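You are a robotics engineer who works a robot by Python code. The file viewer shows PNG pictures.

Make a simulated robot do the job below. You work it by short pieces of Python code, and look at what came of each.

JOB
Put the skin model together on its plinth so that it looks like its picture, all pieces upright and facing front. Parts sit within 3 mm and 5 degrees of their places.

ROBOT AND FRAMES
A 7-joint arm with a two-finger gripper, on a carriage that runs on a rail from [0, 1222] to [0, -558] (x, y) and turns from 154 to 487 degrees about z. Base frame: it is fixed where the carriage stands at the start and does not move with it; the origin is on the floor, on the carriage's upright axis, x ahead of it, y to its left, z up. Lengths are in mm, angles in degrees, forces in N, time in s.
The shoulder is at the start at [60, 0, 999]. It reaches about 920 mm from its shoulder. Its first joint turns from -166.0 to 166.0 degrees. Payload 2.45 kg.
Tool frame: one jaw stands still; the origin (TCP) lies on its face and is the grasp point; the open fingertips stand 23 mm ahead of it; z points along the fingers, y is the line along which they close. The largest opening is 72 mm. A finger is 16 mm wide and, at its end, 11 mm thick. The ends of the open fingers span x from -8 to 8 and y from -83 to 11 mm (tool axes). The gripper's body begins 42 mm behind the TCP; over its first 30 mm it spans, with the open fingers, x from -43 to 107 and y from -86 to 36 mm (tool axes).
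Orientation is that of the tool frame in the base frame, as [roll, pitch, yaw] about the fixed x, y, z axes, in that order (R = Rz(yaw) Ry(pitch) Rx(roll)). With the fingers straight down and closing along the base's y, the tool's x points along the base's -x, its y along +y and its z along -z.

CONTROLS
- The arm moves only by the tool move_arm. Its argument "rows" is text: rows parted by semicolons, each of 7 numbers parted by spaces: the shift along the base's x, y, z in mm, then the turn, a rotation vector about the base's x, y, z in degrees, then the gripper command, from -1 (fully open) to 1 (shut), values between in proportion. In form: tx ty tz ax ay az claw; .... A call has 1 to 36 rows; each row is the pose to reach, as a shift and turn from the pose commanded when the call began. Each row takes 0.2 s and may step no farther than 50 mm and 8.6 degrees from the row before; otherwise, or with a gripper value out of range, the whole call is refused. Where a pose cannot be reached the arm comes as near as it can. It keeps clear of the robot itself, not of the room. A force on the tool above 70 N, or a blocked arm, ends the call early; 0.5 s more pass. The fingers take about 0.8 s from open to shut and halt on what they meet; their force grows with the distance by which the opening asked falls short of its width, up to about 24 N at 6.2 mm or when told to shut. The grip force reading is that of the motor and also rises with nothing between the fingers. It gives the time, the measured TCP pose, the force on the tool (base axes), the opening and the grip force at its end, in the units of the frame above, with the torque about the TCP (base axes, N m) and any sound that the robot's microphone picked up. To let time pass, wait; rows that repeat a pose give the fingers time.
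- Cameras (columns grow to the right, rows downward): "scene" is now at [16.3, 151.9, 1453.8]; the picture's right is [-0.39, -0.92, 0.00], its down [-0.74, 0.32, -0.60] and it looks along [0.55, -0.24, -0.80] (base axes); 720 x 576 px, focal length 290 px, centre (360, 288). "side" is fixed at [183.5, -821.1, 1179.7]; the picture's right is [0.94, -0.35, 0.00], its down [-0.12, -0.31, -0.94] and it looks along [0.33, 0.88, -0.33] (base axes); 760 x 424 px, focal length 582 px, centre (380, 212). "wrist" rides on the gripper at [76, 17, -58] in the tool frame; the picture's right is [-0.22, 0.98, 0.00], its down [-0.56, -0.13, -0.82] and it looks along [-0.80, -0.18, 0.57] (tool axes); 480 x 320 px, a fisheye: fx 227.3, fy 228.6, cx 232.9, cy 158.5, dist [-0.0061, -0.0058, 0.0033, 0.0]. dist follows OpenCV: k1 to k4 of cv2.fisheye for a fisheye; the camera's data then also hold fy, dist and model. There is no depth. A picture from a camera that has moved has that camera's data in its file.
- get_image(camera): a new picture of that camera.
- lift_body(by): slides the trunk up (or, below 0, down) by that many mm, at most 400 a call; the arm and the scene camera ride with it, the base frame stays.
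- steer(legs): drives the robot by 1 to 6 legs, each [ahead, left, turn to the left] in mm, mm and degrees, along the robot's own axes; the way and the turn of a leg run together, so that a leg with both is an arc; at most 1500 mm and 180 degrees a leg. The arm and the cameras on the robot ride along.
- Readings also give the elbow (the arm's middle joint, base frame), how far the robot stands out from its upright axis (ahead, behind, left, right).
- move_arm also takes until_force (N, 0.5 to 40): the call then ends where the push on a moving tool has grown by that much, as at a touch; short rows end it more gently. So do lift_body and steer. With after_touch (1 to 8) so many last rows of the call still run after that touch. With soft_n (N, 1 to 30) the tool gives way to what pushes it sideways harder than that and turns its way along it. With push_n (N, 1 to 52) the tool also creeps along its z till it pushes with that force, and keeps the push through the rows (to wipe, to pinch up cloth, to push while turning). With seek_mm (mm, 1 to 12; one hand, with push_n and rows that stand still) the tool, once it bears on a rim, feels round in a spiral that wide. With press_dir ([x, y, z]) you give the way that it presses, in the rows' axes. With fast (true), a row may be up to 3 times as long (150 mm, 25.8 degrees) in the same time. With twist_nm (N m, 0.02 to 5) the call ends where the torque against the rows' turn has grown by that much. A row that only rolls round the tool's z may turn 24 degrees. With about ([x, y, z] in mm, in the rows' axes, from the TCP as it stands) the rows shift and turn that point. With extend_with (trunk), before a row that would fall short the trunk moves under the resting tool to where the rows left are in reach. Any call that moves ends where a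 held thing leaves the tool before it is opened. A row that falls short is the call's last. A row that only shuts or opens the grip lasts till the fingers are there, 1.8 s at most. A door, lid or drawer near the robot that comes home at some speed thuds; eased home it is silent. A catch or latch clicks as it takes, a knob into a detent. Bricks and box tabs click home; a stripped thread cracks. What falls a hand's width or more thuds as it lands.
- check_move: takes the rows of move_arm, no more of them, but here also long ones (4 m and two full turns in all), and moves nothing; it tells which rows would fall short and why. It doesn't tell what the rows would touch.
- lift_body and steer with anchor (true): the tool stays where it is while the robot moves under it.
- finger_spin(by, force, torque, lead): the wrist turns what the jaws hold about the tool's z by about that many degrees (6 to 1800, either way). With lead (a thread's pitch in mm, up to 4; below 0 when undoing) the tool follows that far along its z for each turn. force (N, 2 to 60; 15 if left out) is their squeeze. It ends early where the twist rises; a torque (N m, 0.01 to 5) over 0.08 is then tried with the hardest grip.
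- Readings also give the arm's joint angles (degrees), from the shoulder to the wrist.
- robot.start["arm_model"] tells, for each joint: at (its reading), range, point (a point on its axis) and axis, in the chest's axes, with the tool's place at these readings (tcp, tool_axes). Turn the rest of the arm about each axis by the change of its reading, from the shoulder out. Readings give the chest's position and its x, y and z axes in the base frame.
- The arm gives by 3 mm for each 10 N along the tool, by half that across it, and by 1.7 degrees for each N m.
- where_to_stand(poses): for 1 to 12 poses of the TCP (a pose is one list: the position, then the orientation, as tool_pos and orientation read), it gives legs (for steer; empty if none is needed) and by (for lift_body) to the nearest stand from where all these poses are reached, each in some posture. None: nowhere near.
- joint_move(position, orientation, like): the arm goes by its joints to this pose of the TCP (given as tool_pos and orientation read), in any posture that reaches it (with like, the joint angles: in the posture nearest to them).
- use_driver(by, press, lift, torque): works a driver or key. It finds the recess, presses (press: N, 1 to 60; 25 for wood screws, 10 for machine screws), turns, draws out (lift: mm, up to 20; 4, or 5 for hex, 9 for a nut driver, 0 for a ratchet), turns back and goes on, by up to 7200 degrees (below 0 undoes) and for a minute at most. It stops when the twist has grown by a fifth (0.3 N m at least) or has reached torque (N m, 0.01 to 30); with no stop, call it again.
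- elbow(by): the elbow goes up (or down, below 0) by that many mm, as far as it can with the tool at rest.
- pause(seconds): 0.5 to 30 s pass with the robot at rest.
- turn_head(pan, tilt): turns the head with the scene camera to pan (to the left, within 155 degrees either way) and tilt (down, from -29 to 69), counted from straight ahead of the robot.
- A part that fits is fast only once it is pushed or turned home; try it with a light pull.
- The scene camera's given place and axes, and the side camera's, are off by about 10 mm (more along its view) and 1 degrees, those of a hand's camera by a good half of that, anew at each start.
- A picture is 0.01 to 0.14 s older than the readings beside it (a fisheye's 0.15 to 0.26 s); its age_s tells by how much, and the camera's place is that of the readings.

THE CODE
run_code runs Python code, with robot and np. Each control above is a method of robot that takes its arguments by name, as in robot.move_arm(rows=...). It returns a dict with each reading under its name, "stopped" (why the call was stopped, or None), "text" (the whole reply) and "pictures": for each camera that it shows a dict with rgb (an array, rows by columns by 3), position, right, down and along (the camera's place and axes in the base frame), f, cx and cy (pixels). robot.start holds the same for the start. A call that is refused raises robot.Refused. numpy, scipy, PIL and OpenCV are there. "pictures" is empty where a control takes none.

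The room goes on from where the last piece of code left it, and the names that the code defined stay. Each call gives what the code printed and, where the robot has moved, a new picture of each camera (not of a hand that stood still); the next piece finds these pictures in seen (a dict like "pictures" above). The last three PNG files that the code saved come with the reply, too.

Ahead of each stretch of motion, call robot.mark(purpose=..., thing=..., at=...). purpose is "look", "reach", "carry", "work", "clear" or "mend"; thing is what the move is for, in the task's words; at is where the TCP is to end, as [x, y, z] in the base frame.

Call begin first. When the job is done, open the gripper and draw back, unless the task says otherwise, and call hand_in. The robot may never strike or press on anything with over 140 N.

Request:
begin()

```text
The code runs in /workdir/runs/start0.
clock: 0.0
tool_pos: [272.1, -351.0, 1100.5]
orientation: [179.9, 0.0, 180.0]
ft_force: [0.0, 0.8, -0.8]
moment: [-0.02, 0.03, 0.0]
finger_gap: 71.9
grip_force: 0.0
joint angles: [52.9, 9.4, -6.9, 107.4, -19.5, 74.5, -81.1]
elbow: [115.4, -86.4, 1392.7]
trunk travel left (down, up): [-482.0, 108.0]
robot x, y, heading: [7.1, -3.7, -0.1]
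stands out: [332.0, 228.0, 1432.0, 768.0]
chest position: [0.4, 0.2, 999.9]
chest axes: [[1.0, 0.0, 0.0], [0.0, 1.0, 0.0], [0.0, 0.0, 1.0]]
head pan, tilt: [-23.2, 53.2]
at 0 s; pictures: scene, wrist, side
```

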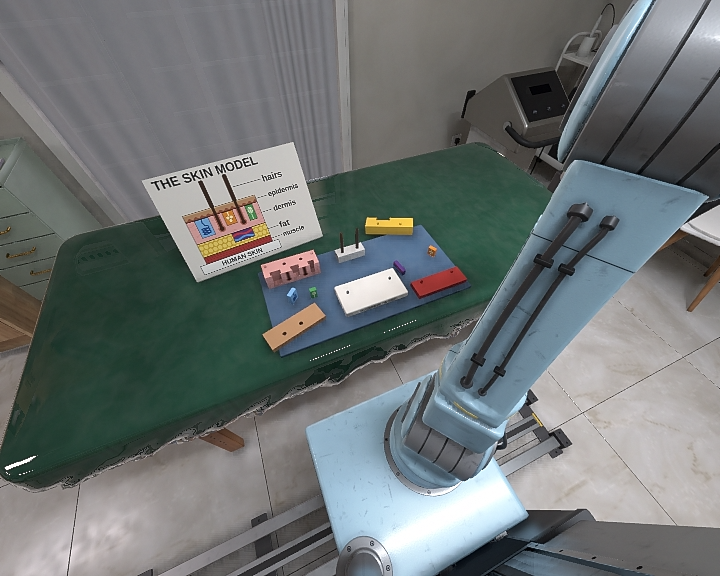

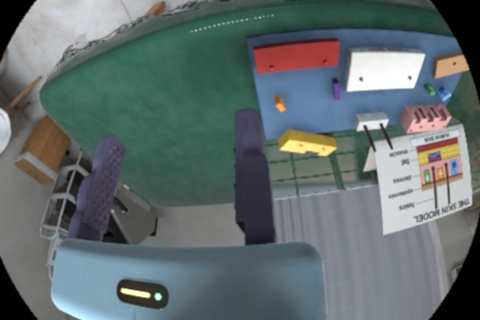

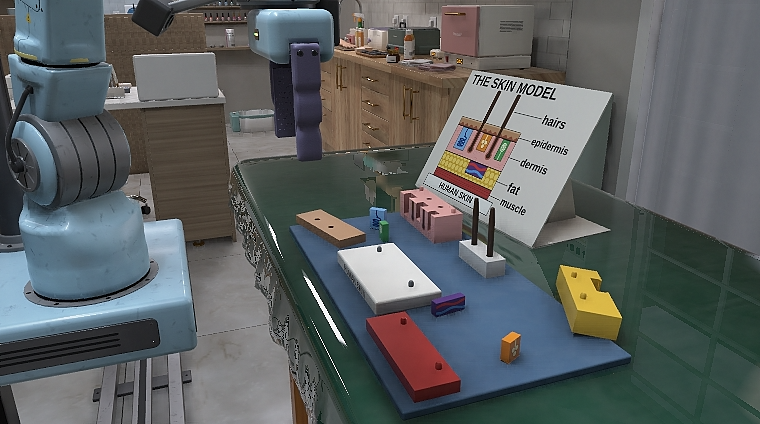

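```python
from PIL import Image
import cv2, json
S=robot.start
for k,v in S.items():
    if k!='pictures': print(k, v)
for c,p in S['pictures'].items():
    print(c,{k:v for k,v in p.items() if k!='rgb'})
def crop(p,box,sc,name):
    im=Image.fromarray(p['rgb'] if isinstance(p,dict) else p).crop(box)
    im=im.resize((int(im.width*sc),int(im.height*sc)),Image.BICUBIC); im.save(name)
crop(S['pictures']['scene'],(130,130,340,300),6,'a.png')
crop(S['pictures']['scene'],(250,200,490,370),6,'b.png')
crop(S['pictures']['side'],(280,60,640,424),3.5,'c.png')
```

```text
stopped None
text clock: 0.0
tool_pos: [272.1, -351.0, 1100.5]
orientation: [179.9, 0.0, 180.0]
ft_force: [0.0, 0.8, -0.8]
moment: [-0.02, 0.03, 0.0]
finger_gap: 71.9
grip_force: 0.0
joint angles: [52.9, 9.4, -6.9, 107.4, -19.5, 74.5, -81.1]
elbow: [115.4, -86.4, 1392.7]
trunk travel left (down, up): [-482.0, 108.0]
robot x, y, heading: [7.1, -3.7, -0.1]
stands out: [332.0, 228.0, 1432.0, 768.0]
chest position: [0.4, 0.2, 999.9]
chest axes: [[1.0, 0.0, 0.0], [0.0, 1.0, 0.0], [0.0, 0.0, 1.0]]
head pan, tilt: [-23.2, 53.2]
clock 0.0
tool_pos [272.1, -351.0, 1100.5]
orientation [179.9, 0.0, 180.0]
ft_force [0.0, 0.8, -0.8]
moment [-0.02, 0.03, 0.0]
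finger_gap 71.9
grip_force 0.0
joint angles [52.9, 9.4, -6.9, 107.4, -19.5, 74.5, -81.1]
elbow [115.4, -86.4, 1392.7]
trunk travel left (down, up) [-482.0, 108.0]
robot x, y, heading [7.1, -3.7, -0.1]
stands out [332.0, 228.0, 1432.0, 768.0]
chest position [0.4, 0.2, 999.9]
chest axes [[1.0, 0.0, 0.0], [0.0, 1.0, 0.0], [0.0, 0.0, 1.0]]
head pan, tilt [-23.2, 53.2]
arm_model {'at': [52.88, 9.41, -6.92, 107.41, -19.54, 74.53, -81.09], 'range': [[-164.0, 164.0], [-84.0, 118.0], [-147.0, 147.0], [2.0, 147.0], [-164.0, 164.0], [-164.0, 164.0], [-172.0, 172.0]], 'point': [[60.0, 0.0, -168.4], [60.0, 0.0, 0.0], [72.0, -15.9, 120.1], [119.0, -85.6, 394.2], [174.2, -180.6, 381.7], [271.8, -351.5, 282.5], [271.8, -351.5, 212.5]], 'axis': [[0.0, 0.0, -1.0], [0.7974, 0.6035, 0.0], [0.0987, -0.1304, 0.9865], [0.8633, 0.5043, -0.0197], [0.4428, -0.7755, -0.45], [0.8558, 0.1336, -0.4997], [0.0005, 0.0001, -1.0]], 'slides': [False, False, False, False, False, False, False], 'tcp': [271.9, -351.5, 100.9], 'tool_axes': [[-1.0, 0.0006, -0.0005], [0.0006, 1.0, 0.0001], [0.0005, 0.0001, -1.0]]}
scene {'position': array([  16.3,  151.9, 1453.8]), 'right': array([-0.3943, -0.919 ,  0.    ]), 'down': array([-0.7355,  0.3156, -0.5995]), 'along': array([ 0.5509, -0.2364, -0.8004]), 'f': 289.8, 'cx': 360.0, 'cy': 288.0, 'age_s': 0.024}
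wrist {'position': array([ 194.8, -334.6, 1159.1]), 'right': array([2.180e-01, 9.759e-01, 7.000e-04]), 'down': array([ 0.5594, -0.1255,  0.8194]), 'along': array([ 0.7998, -0.1782, -0.5733]), 'f': 227.3, 'cx': 232.9, 'cy': 158.5, 'fy': 228.6, 'dist': array([-0.0061, -0.0058,  0.0033,  0.    ]), 'model': 'fisheye', 'age_s': 0.212}
side {'position': array([ 183.5, -821.1, 1179.7]), 'right': array([ 0.9365, -0.3507,  0.    ]), 'down': array([-0.1166, -0.3114, -0.9431]), 'along': array([ 0.3307,  0.8832, -0.3325]), 'f': 582.4, 'cx': 380.0, 'cy': 212.0, 'age_s': 0.017}
at 0 s; pictures: a.png, b.png, c.png
```

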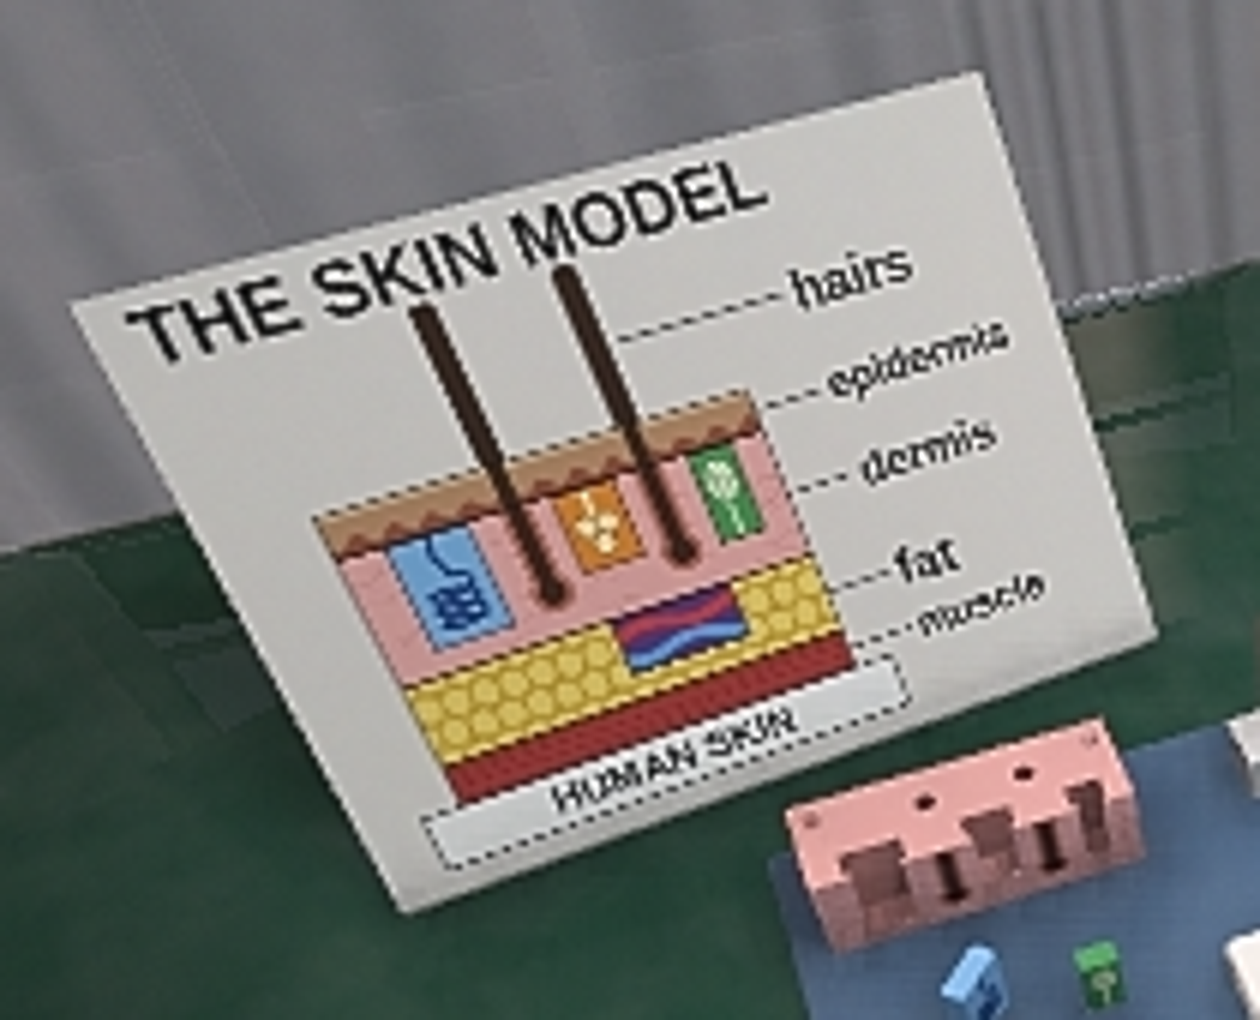

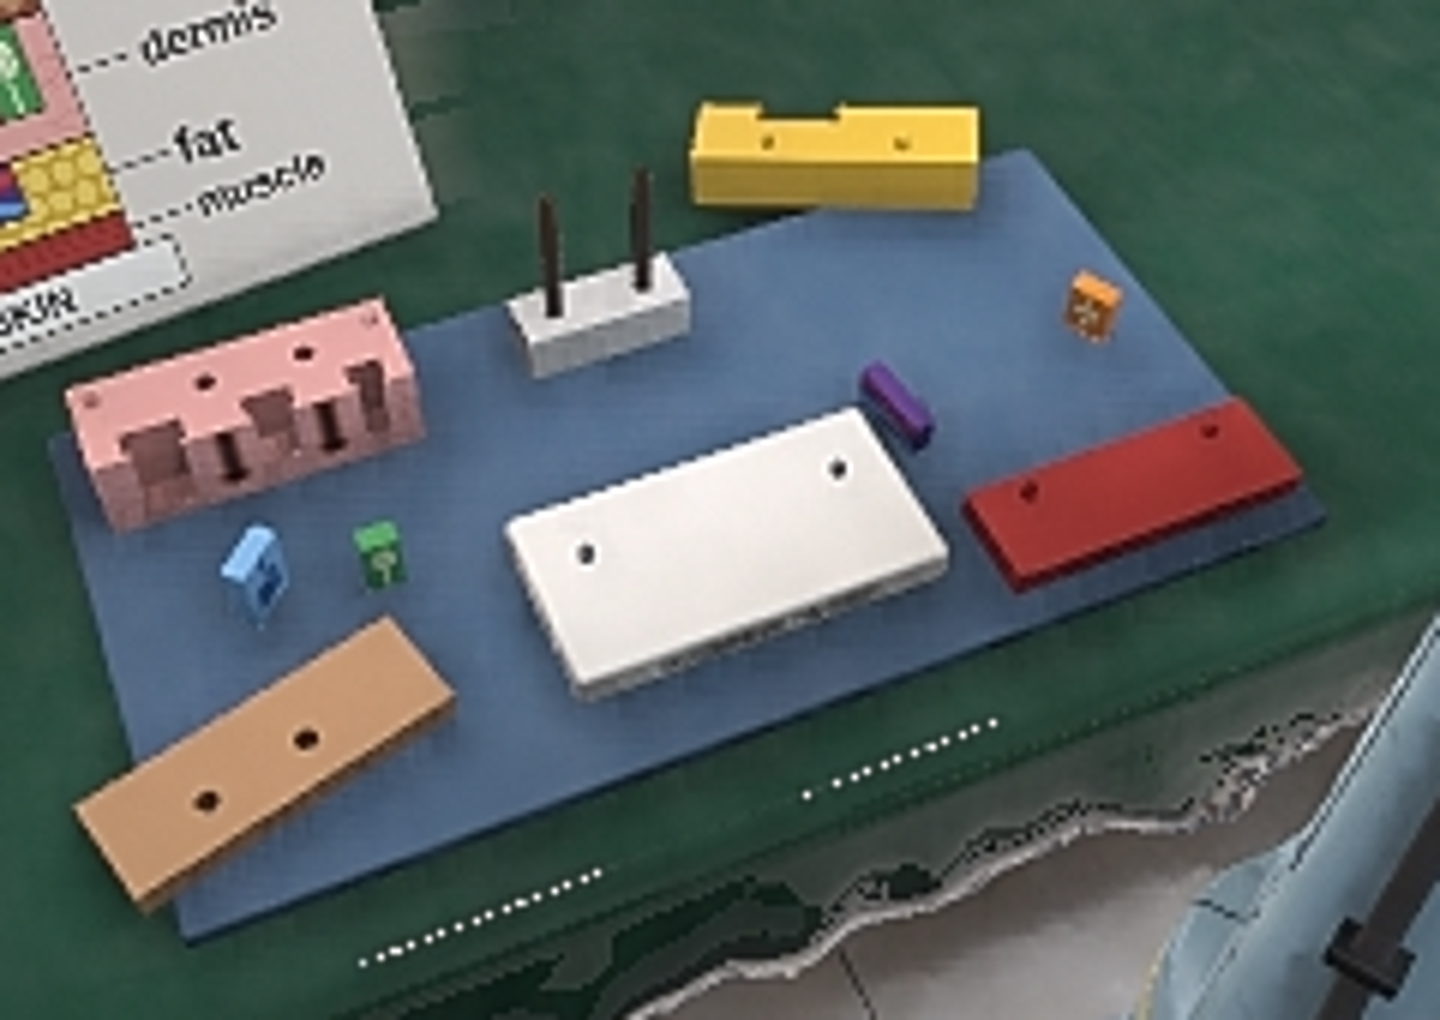

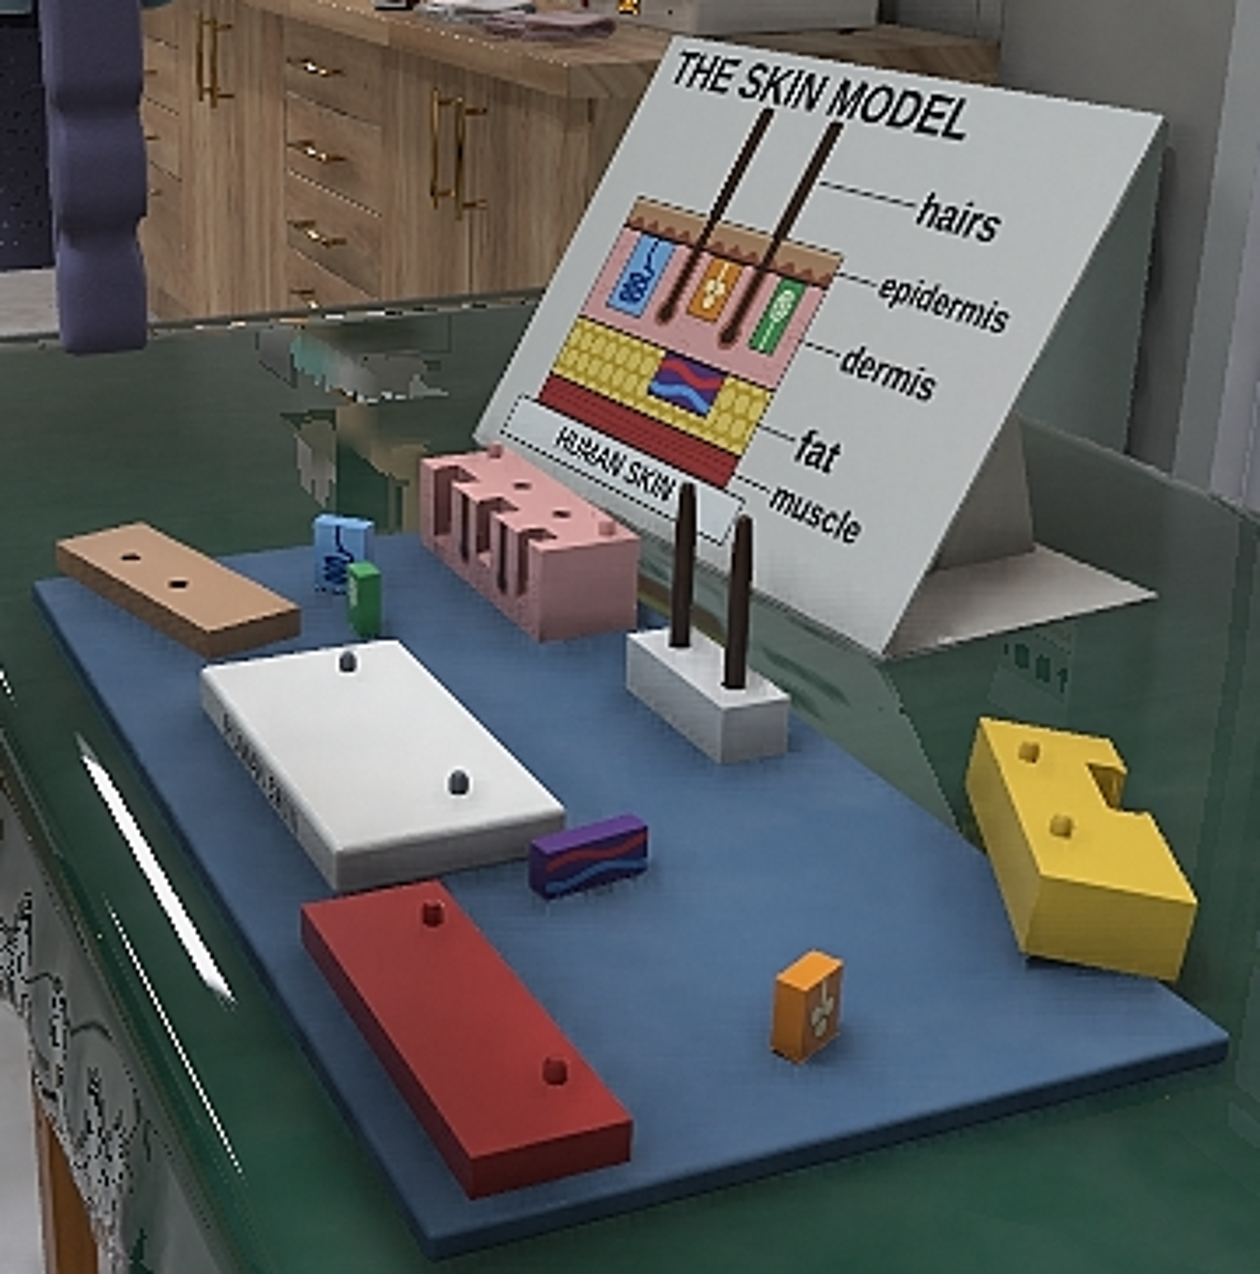

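```python
from PIL import ImageDraw
from scipy.spatial.transform import Rotation as Rot
from scipy.optimize import least_squares
def grab(cam,n=4):
    ims=[]
    for i in range(n):
        r=robot.get_image(camera=cam); p=r['pictures'][cam]; ims.append(p['rgb'].astype(float))
    q=dict(p); q['rgb']=np.clip(np.mean(ims,0)+.5,0,255).astype(np.uint8); q['r']={k:v for k,v in r.items() if k!='pictures'}
    q['std']=float(np.std(ims,0).mean())
    return q
P0={c:grab(c,6) for c in ['scene','side','wrist']}
for c in P0: print(c,P0[c]['std'],P0[c]['r'], P0[c]['position'])
def zoom(p,box,sc,name,pts=None,lines=None,grid=10,gain=1.0,gamma=1.0):
    a=p['rgb'] if isinstance(p,dict) else p
    if gain!=1.0 or gamma!=1.0: a=np.clip(255*(a/255.*gain)**gamma,0,255).astype(np.uint8)
    im=Image.fromarray(a).crop(box)
    im=im.resize((int(im.width*sc),int(im.height*sc)),Image.BICUBIC)
    d=ImageDraw.Draw(im)
    # coordinates: pixel centre i  <-> coordinate i
    T=lambda u,v:((u+.5-box[0])*sc,(v+.5-box[1])*sc)
    if grid:
        for u in range((box[0]//grid+1)*grid,box[2],grid):
            x,_=T(u,0); d.line([(x,0),(x,8)],fill=(255,255,0)); d.text((x+2,8),str(u),fill=(255,255,0))
            for v in range((box[1]//grid+1)*grid,box[3],grid):
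                _,y=T(0,v); d.point([(x,y),(x+1,y),(x-1,y),(x,y+1),(x,y-1)],fill=(0,255,255))
        for v in range((box[1]//grid+1)*grid,box[3],grid):
            _,y=T(0,v); d.line([(0,y),(8,y)],fill=(255,255,0)); d.text((10,y-4),str(v),fill=(255,255,0))
    if pts is not None:
        for q in pts:
            x,y=T(*q[:2]); d.ellipse([x-2,y-2,x+2,y+2],outline=(0,255,0))
    if lines is not None:
        for l in lines:
            d.line([T(*q) for q in l],fill=(0,255,0),width=1)
    im.save(name); return im
zoom(P0['side'],(285,180,465,320),8,'a.png')
zoom(P0['side'],(355,285,535,424),8,'b.png')
zoom(P0['side'],(450,190,640,370),7,'c.png')
```

```text
scene 0.6765646794214722 {'stopped': None, 'text': 'taken', 'taken': ''} [  16.3  151.9 1453.8]
side 0.6602000990199899 {'stopped': None, 'text': 'taken', 'taken': ''} [ 183.5 -821.1 1179.7]
wrist 4.9873986384321345 {'stopped': None, 'text': 'taken', 'taken': ''} [ 194.8 -334.6 1159.1]
at 0 s; pictures: a.png, b.png, c.png
```

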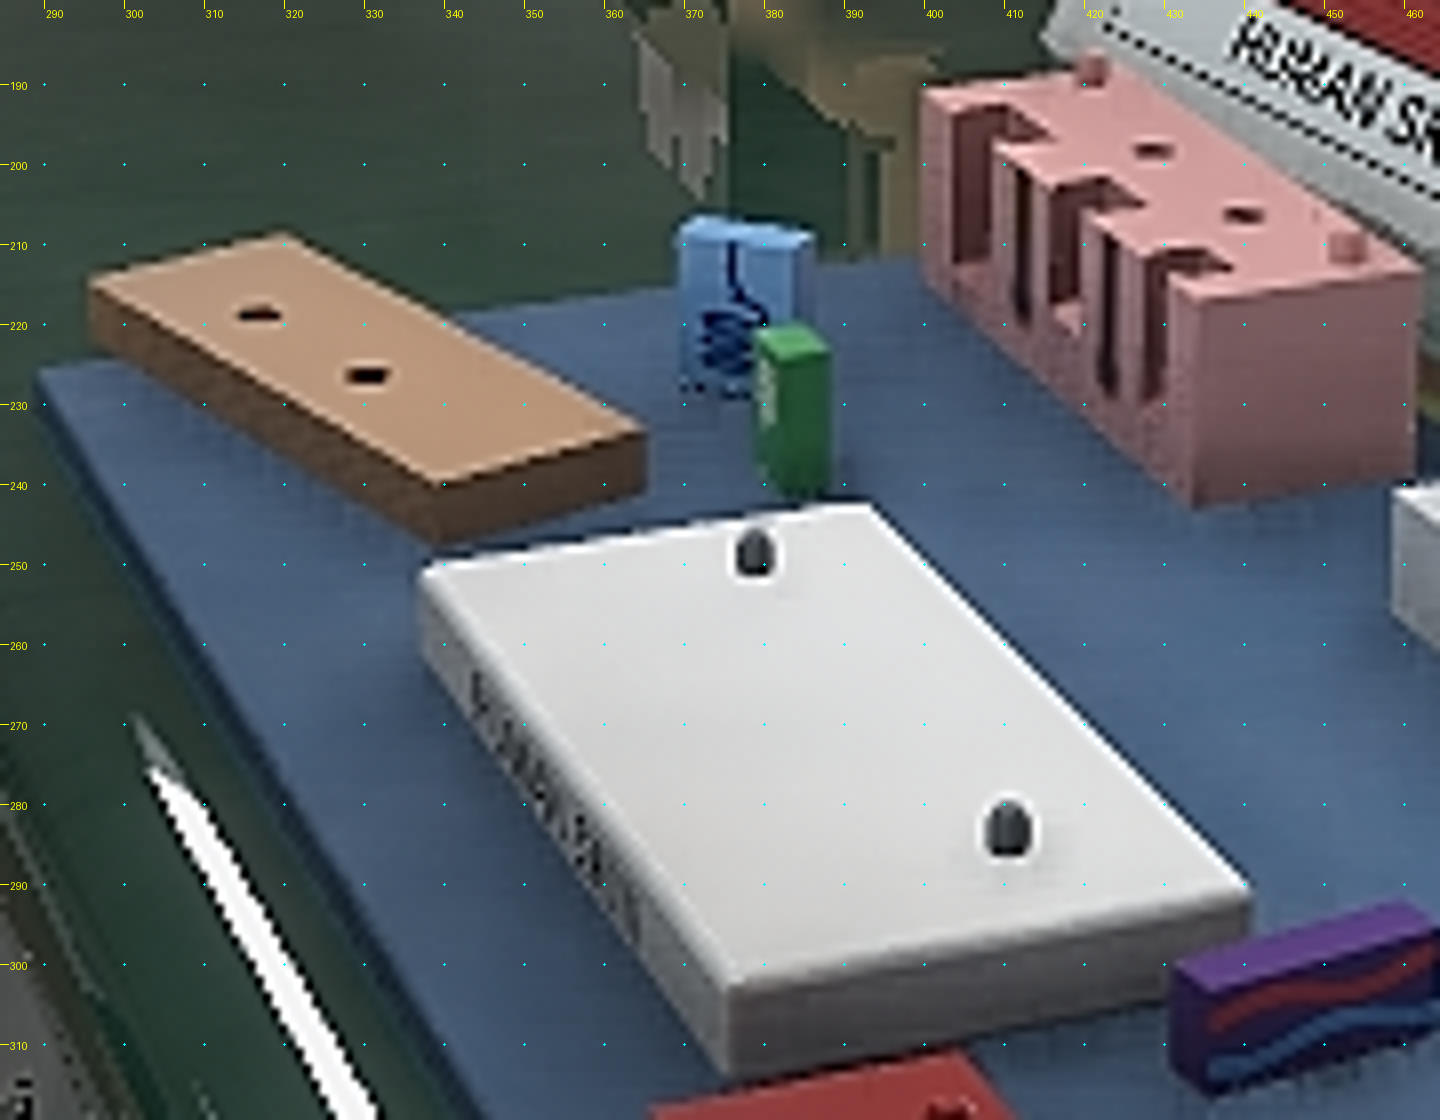

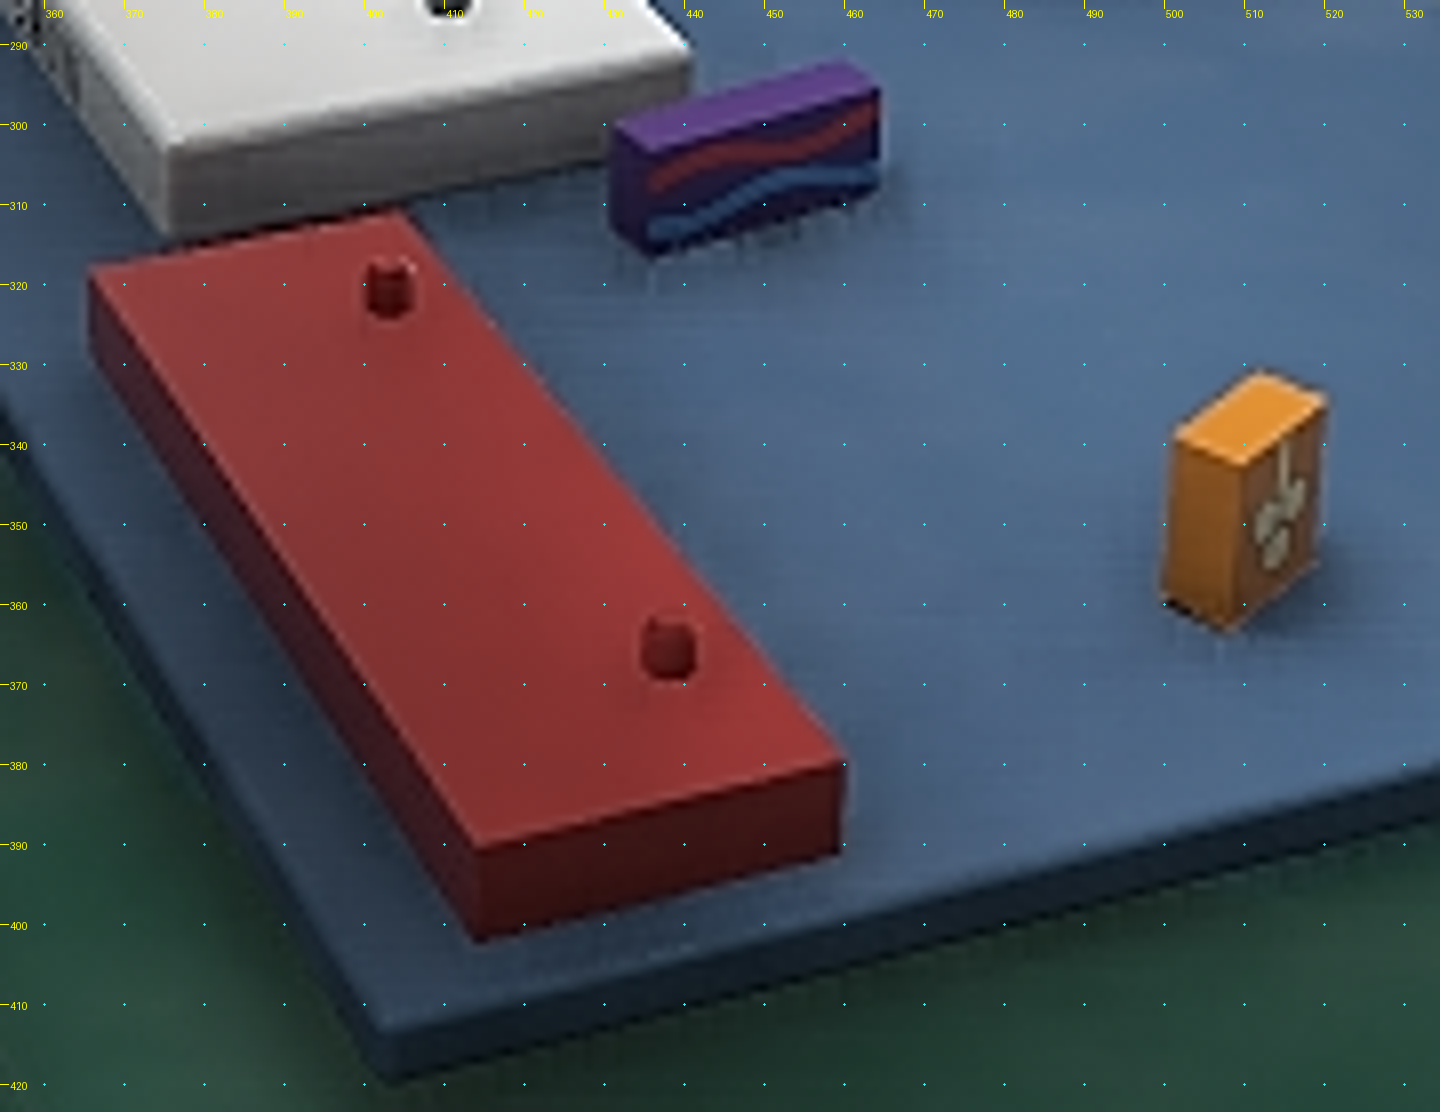

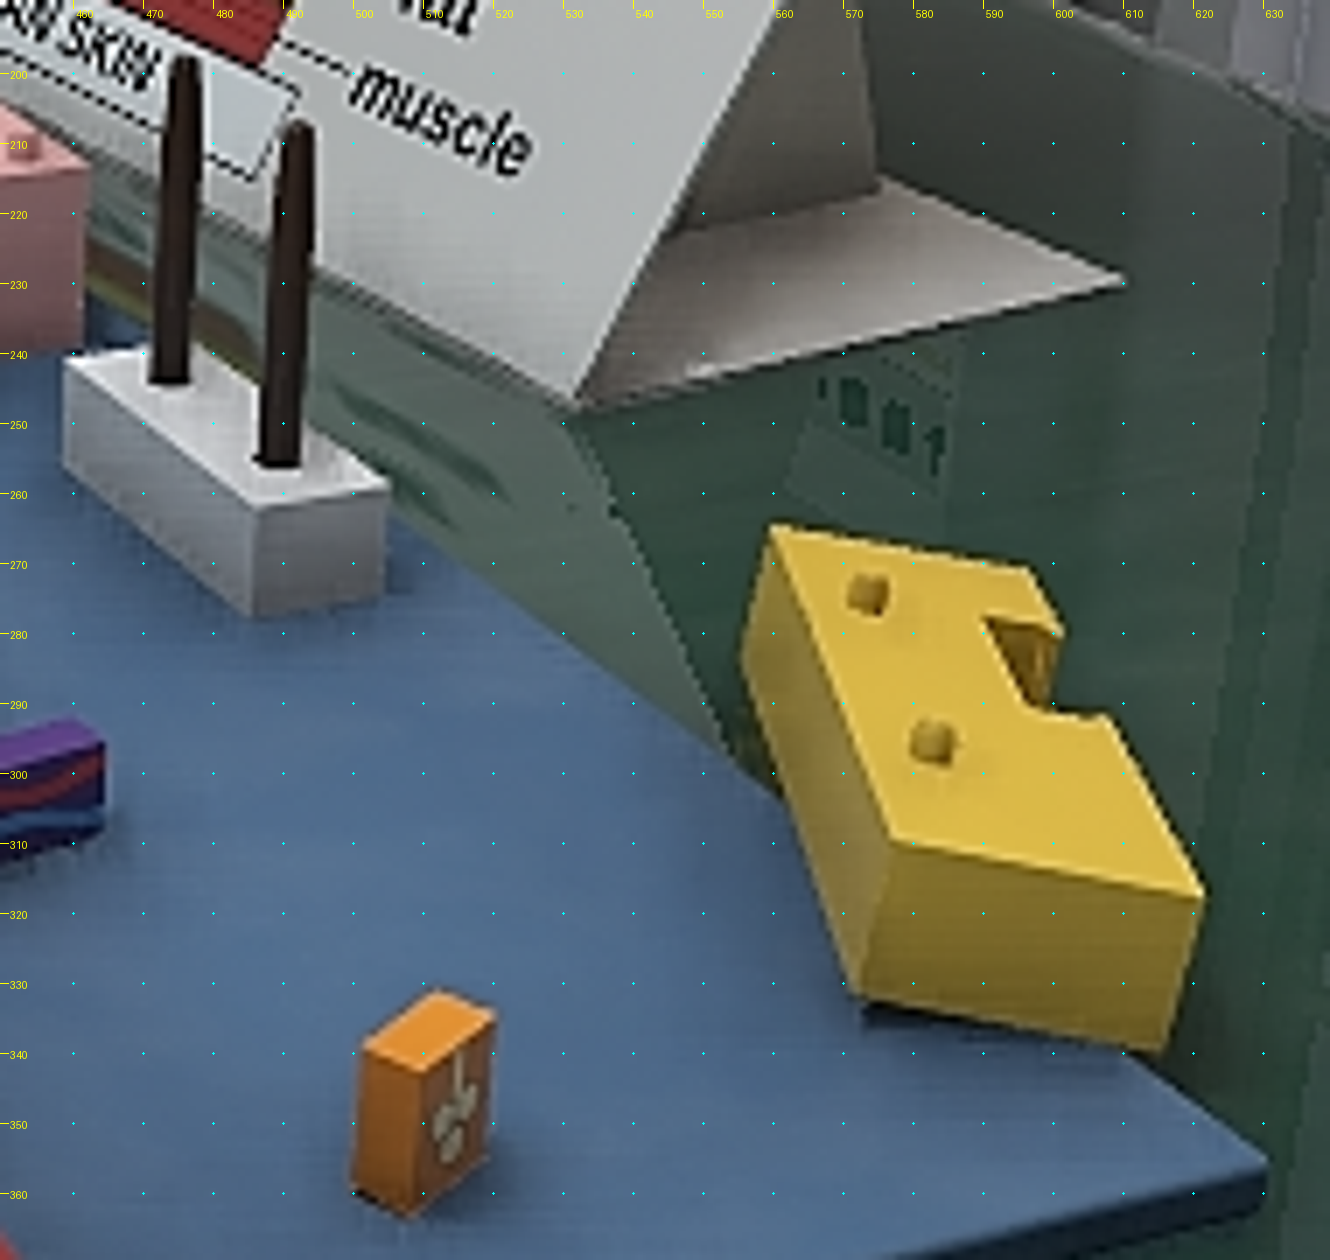

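```python
zoom(P0['scene'],(252,240,372,362),11,'a.png')
zoom(P0['scene'],(355,208,478,318),11,'b.png')
zoom(P0['wrist'],(240,20,480,170),6,'c.png')
```

```text
at 0 s; pictures: a.png, b.png, c.png
```

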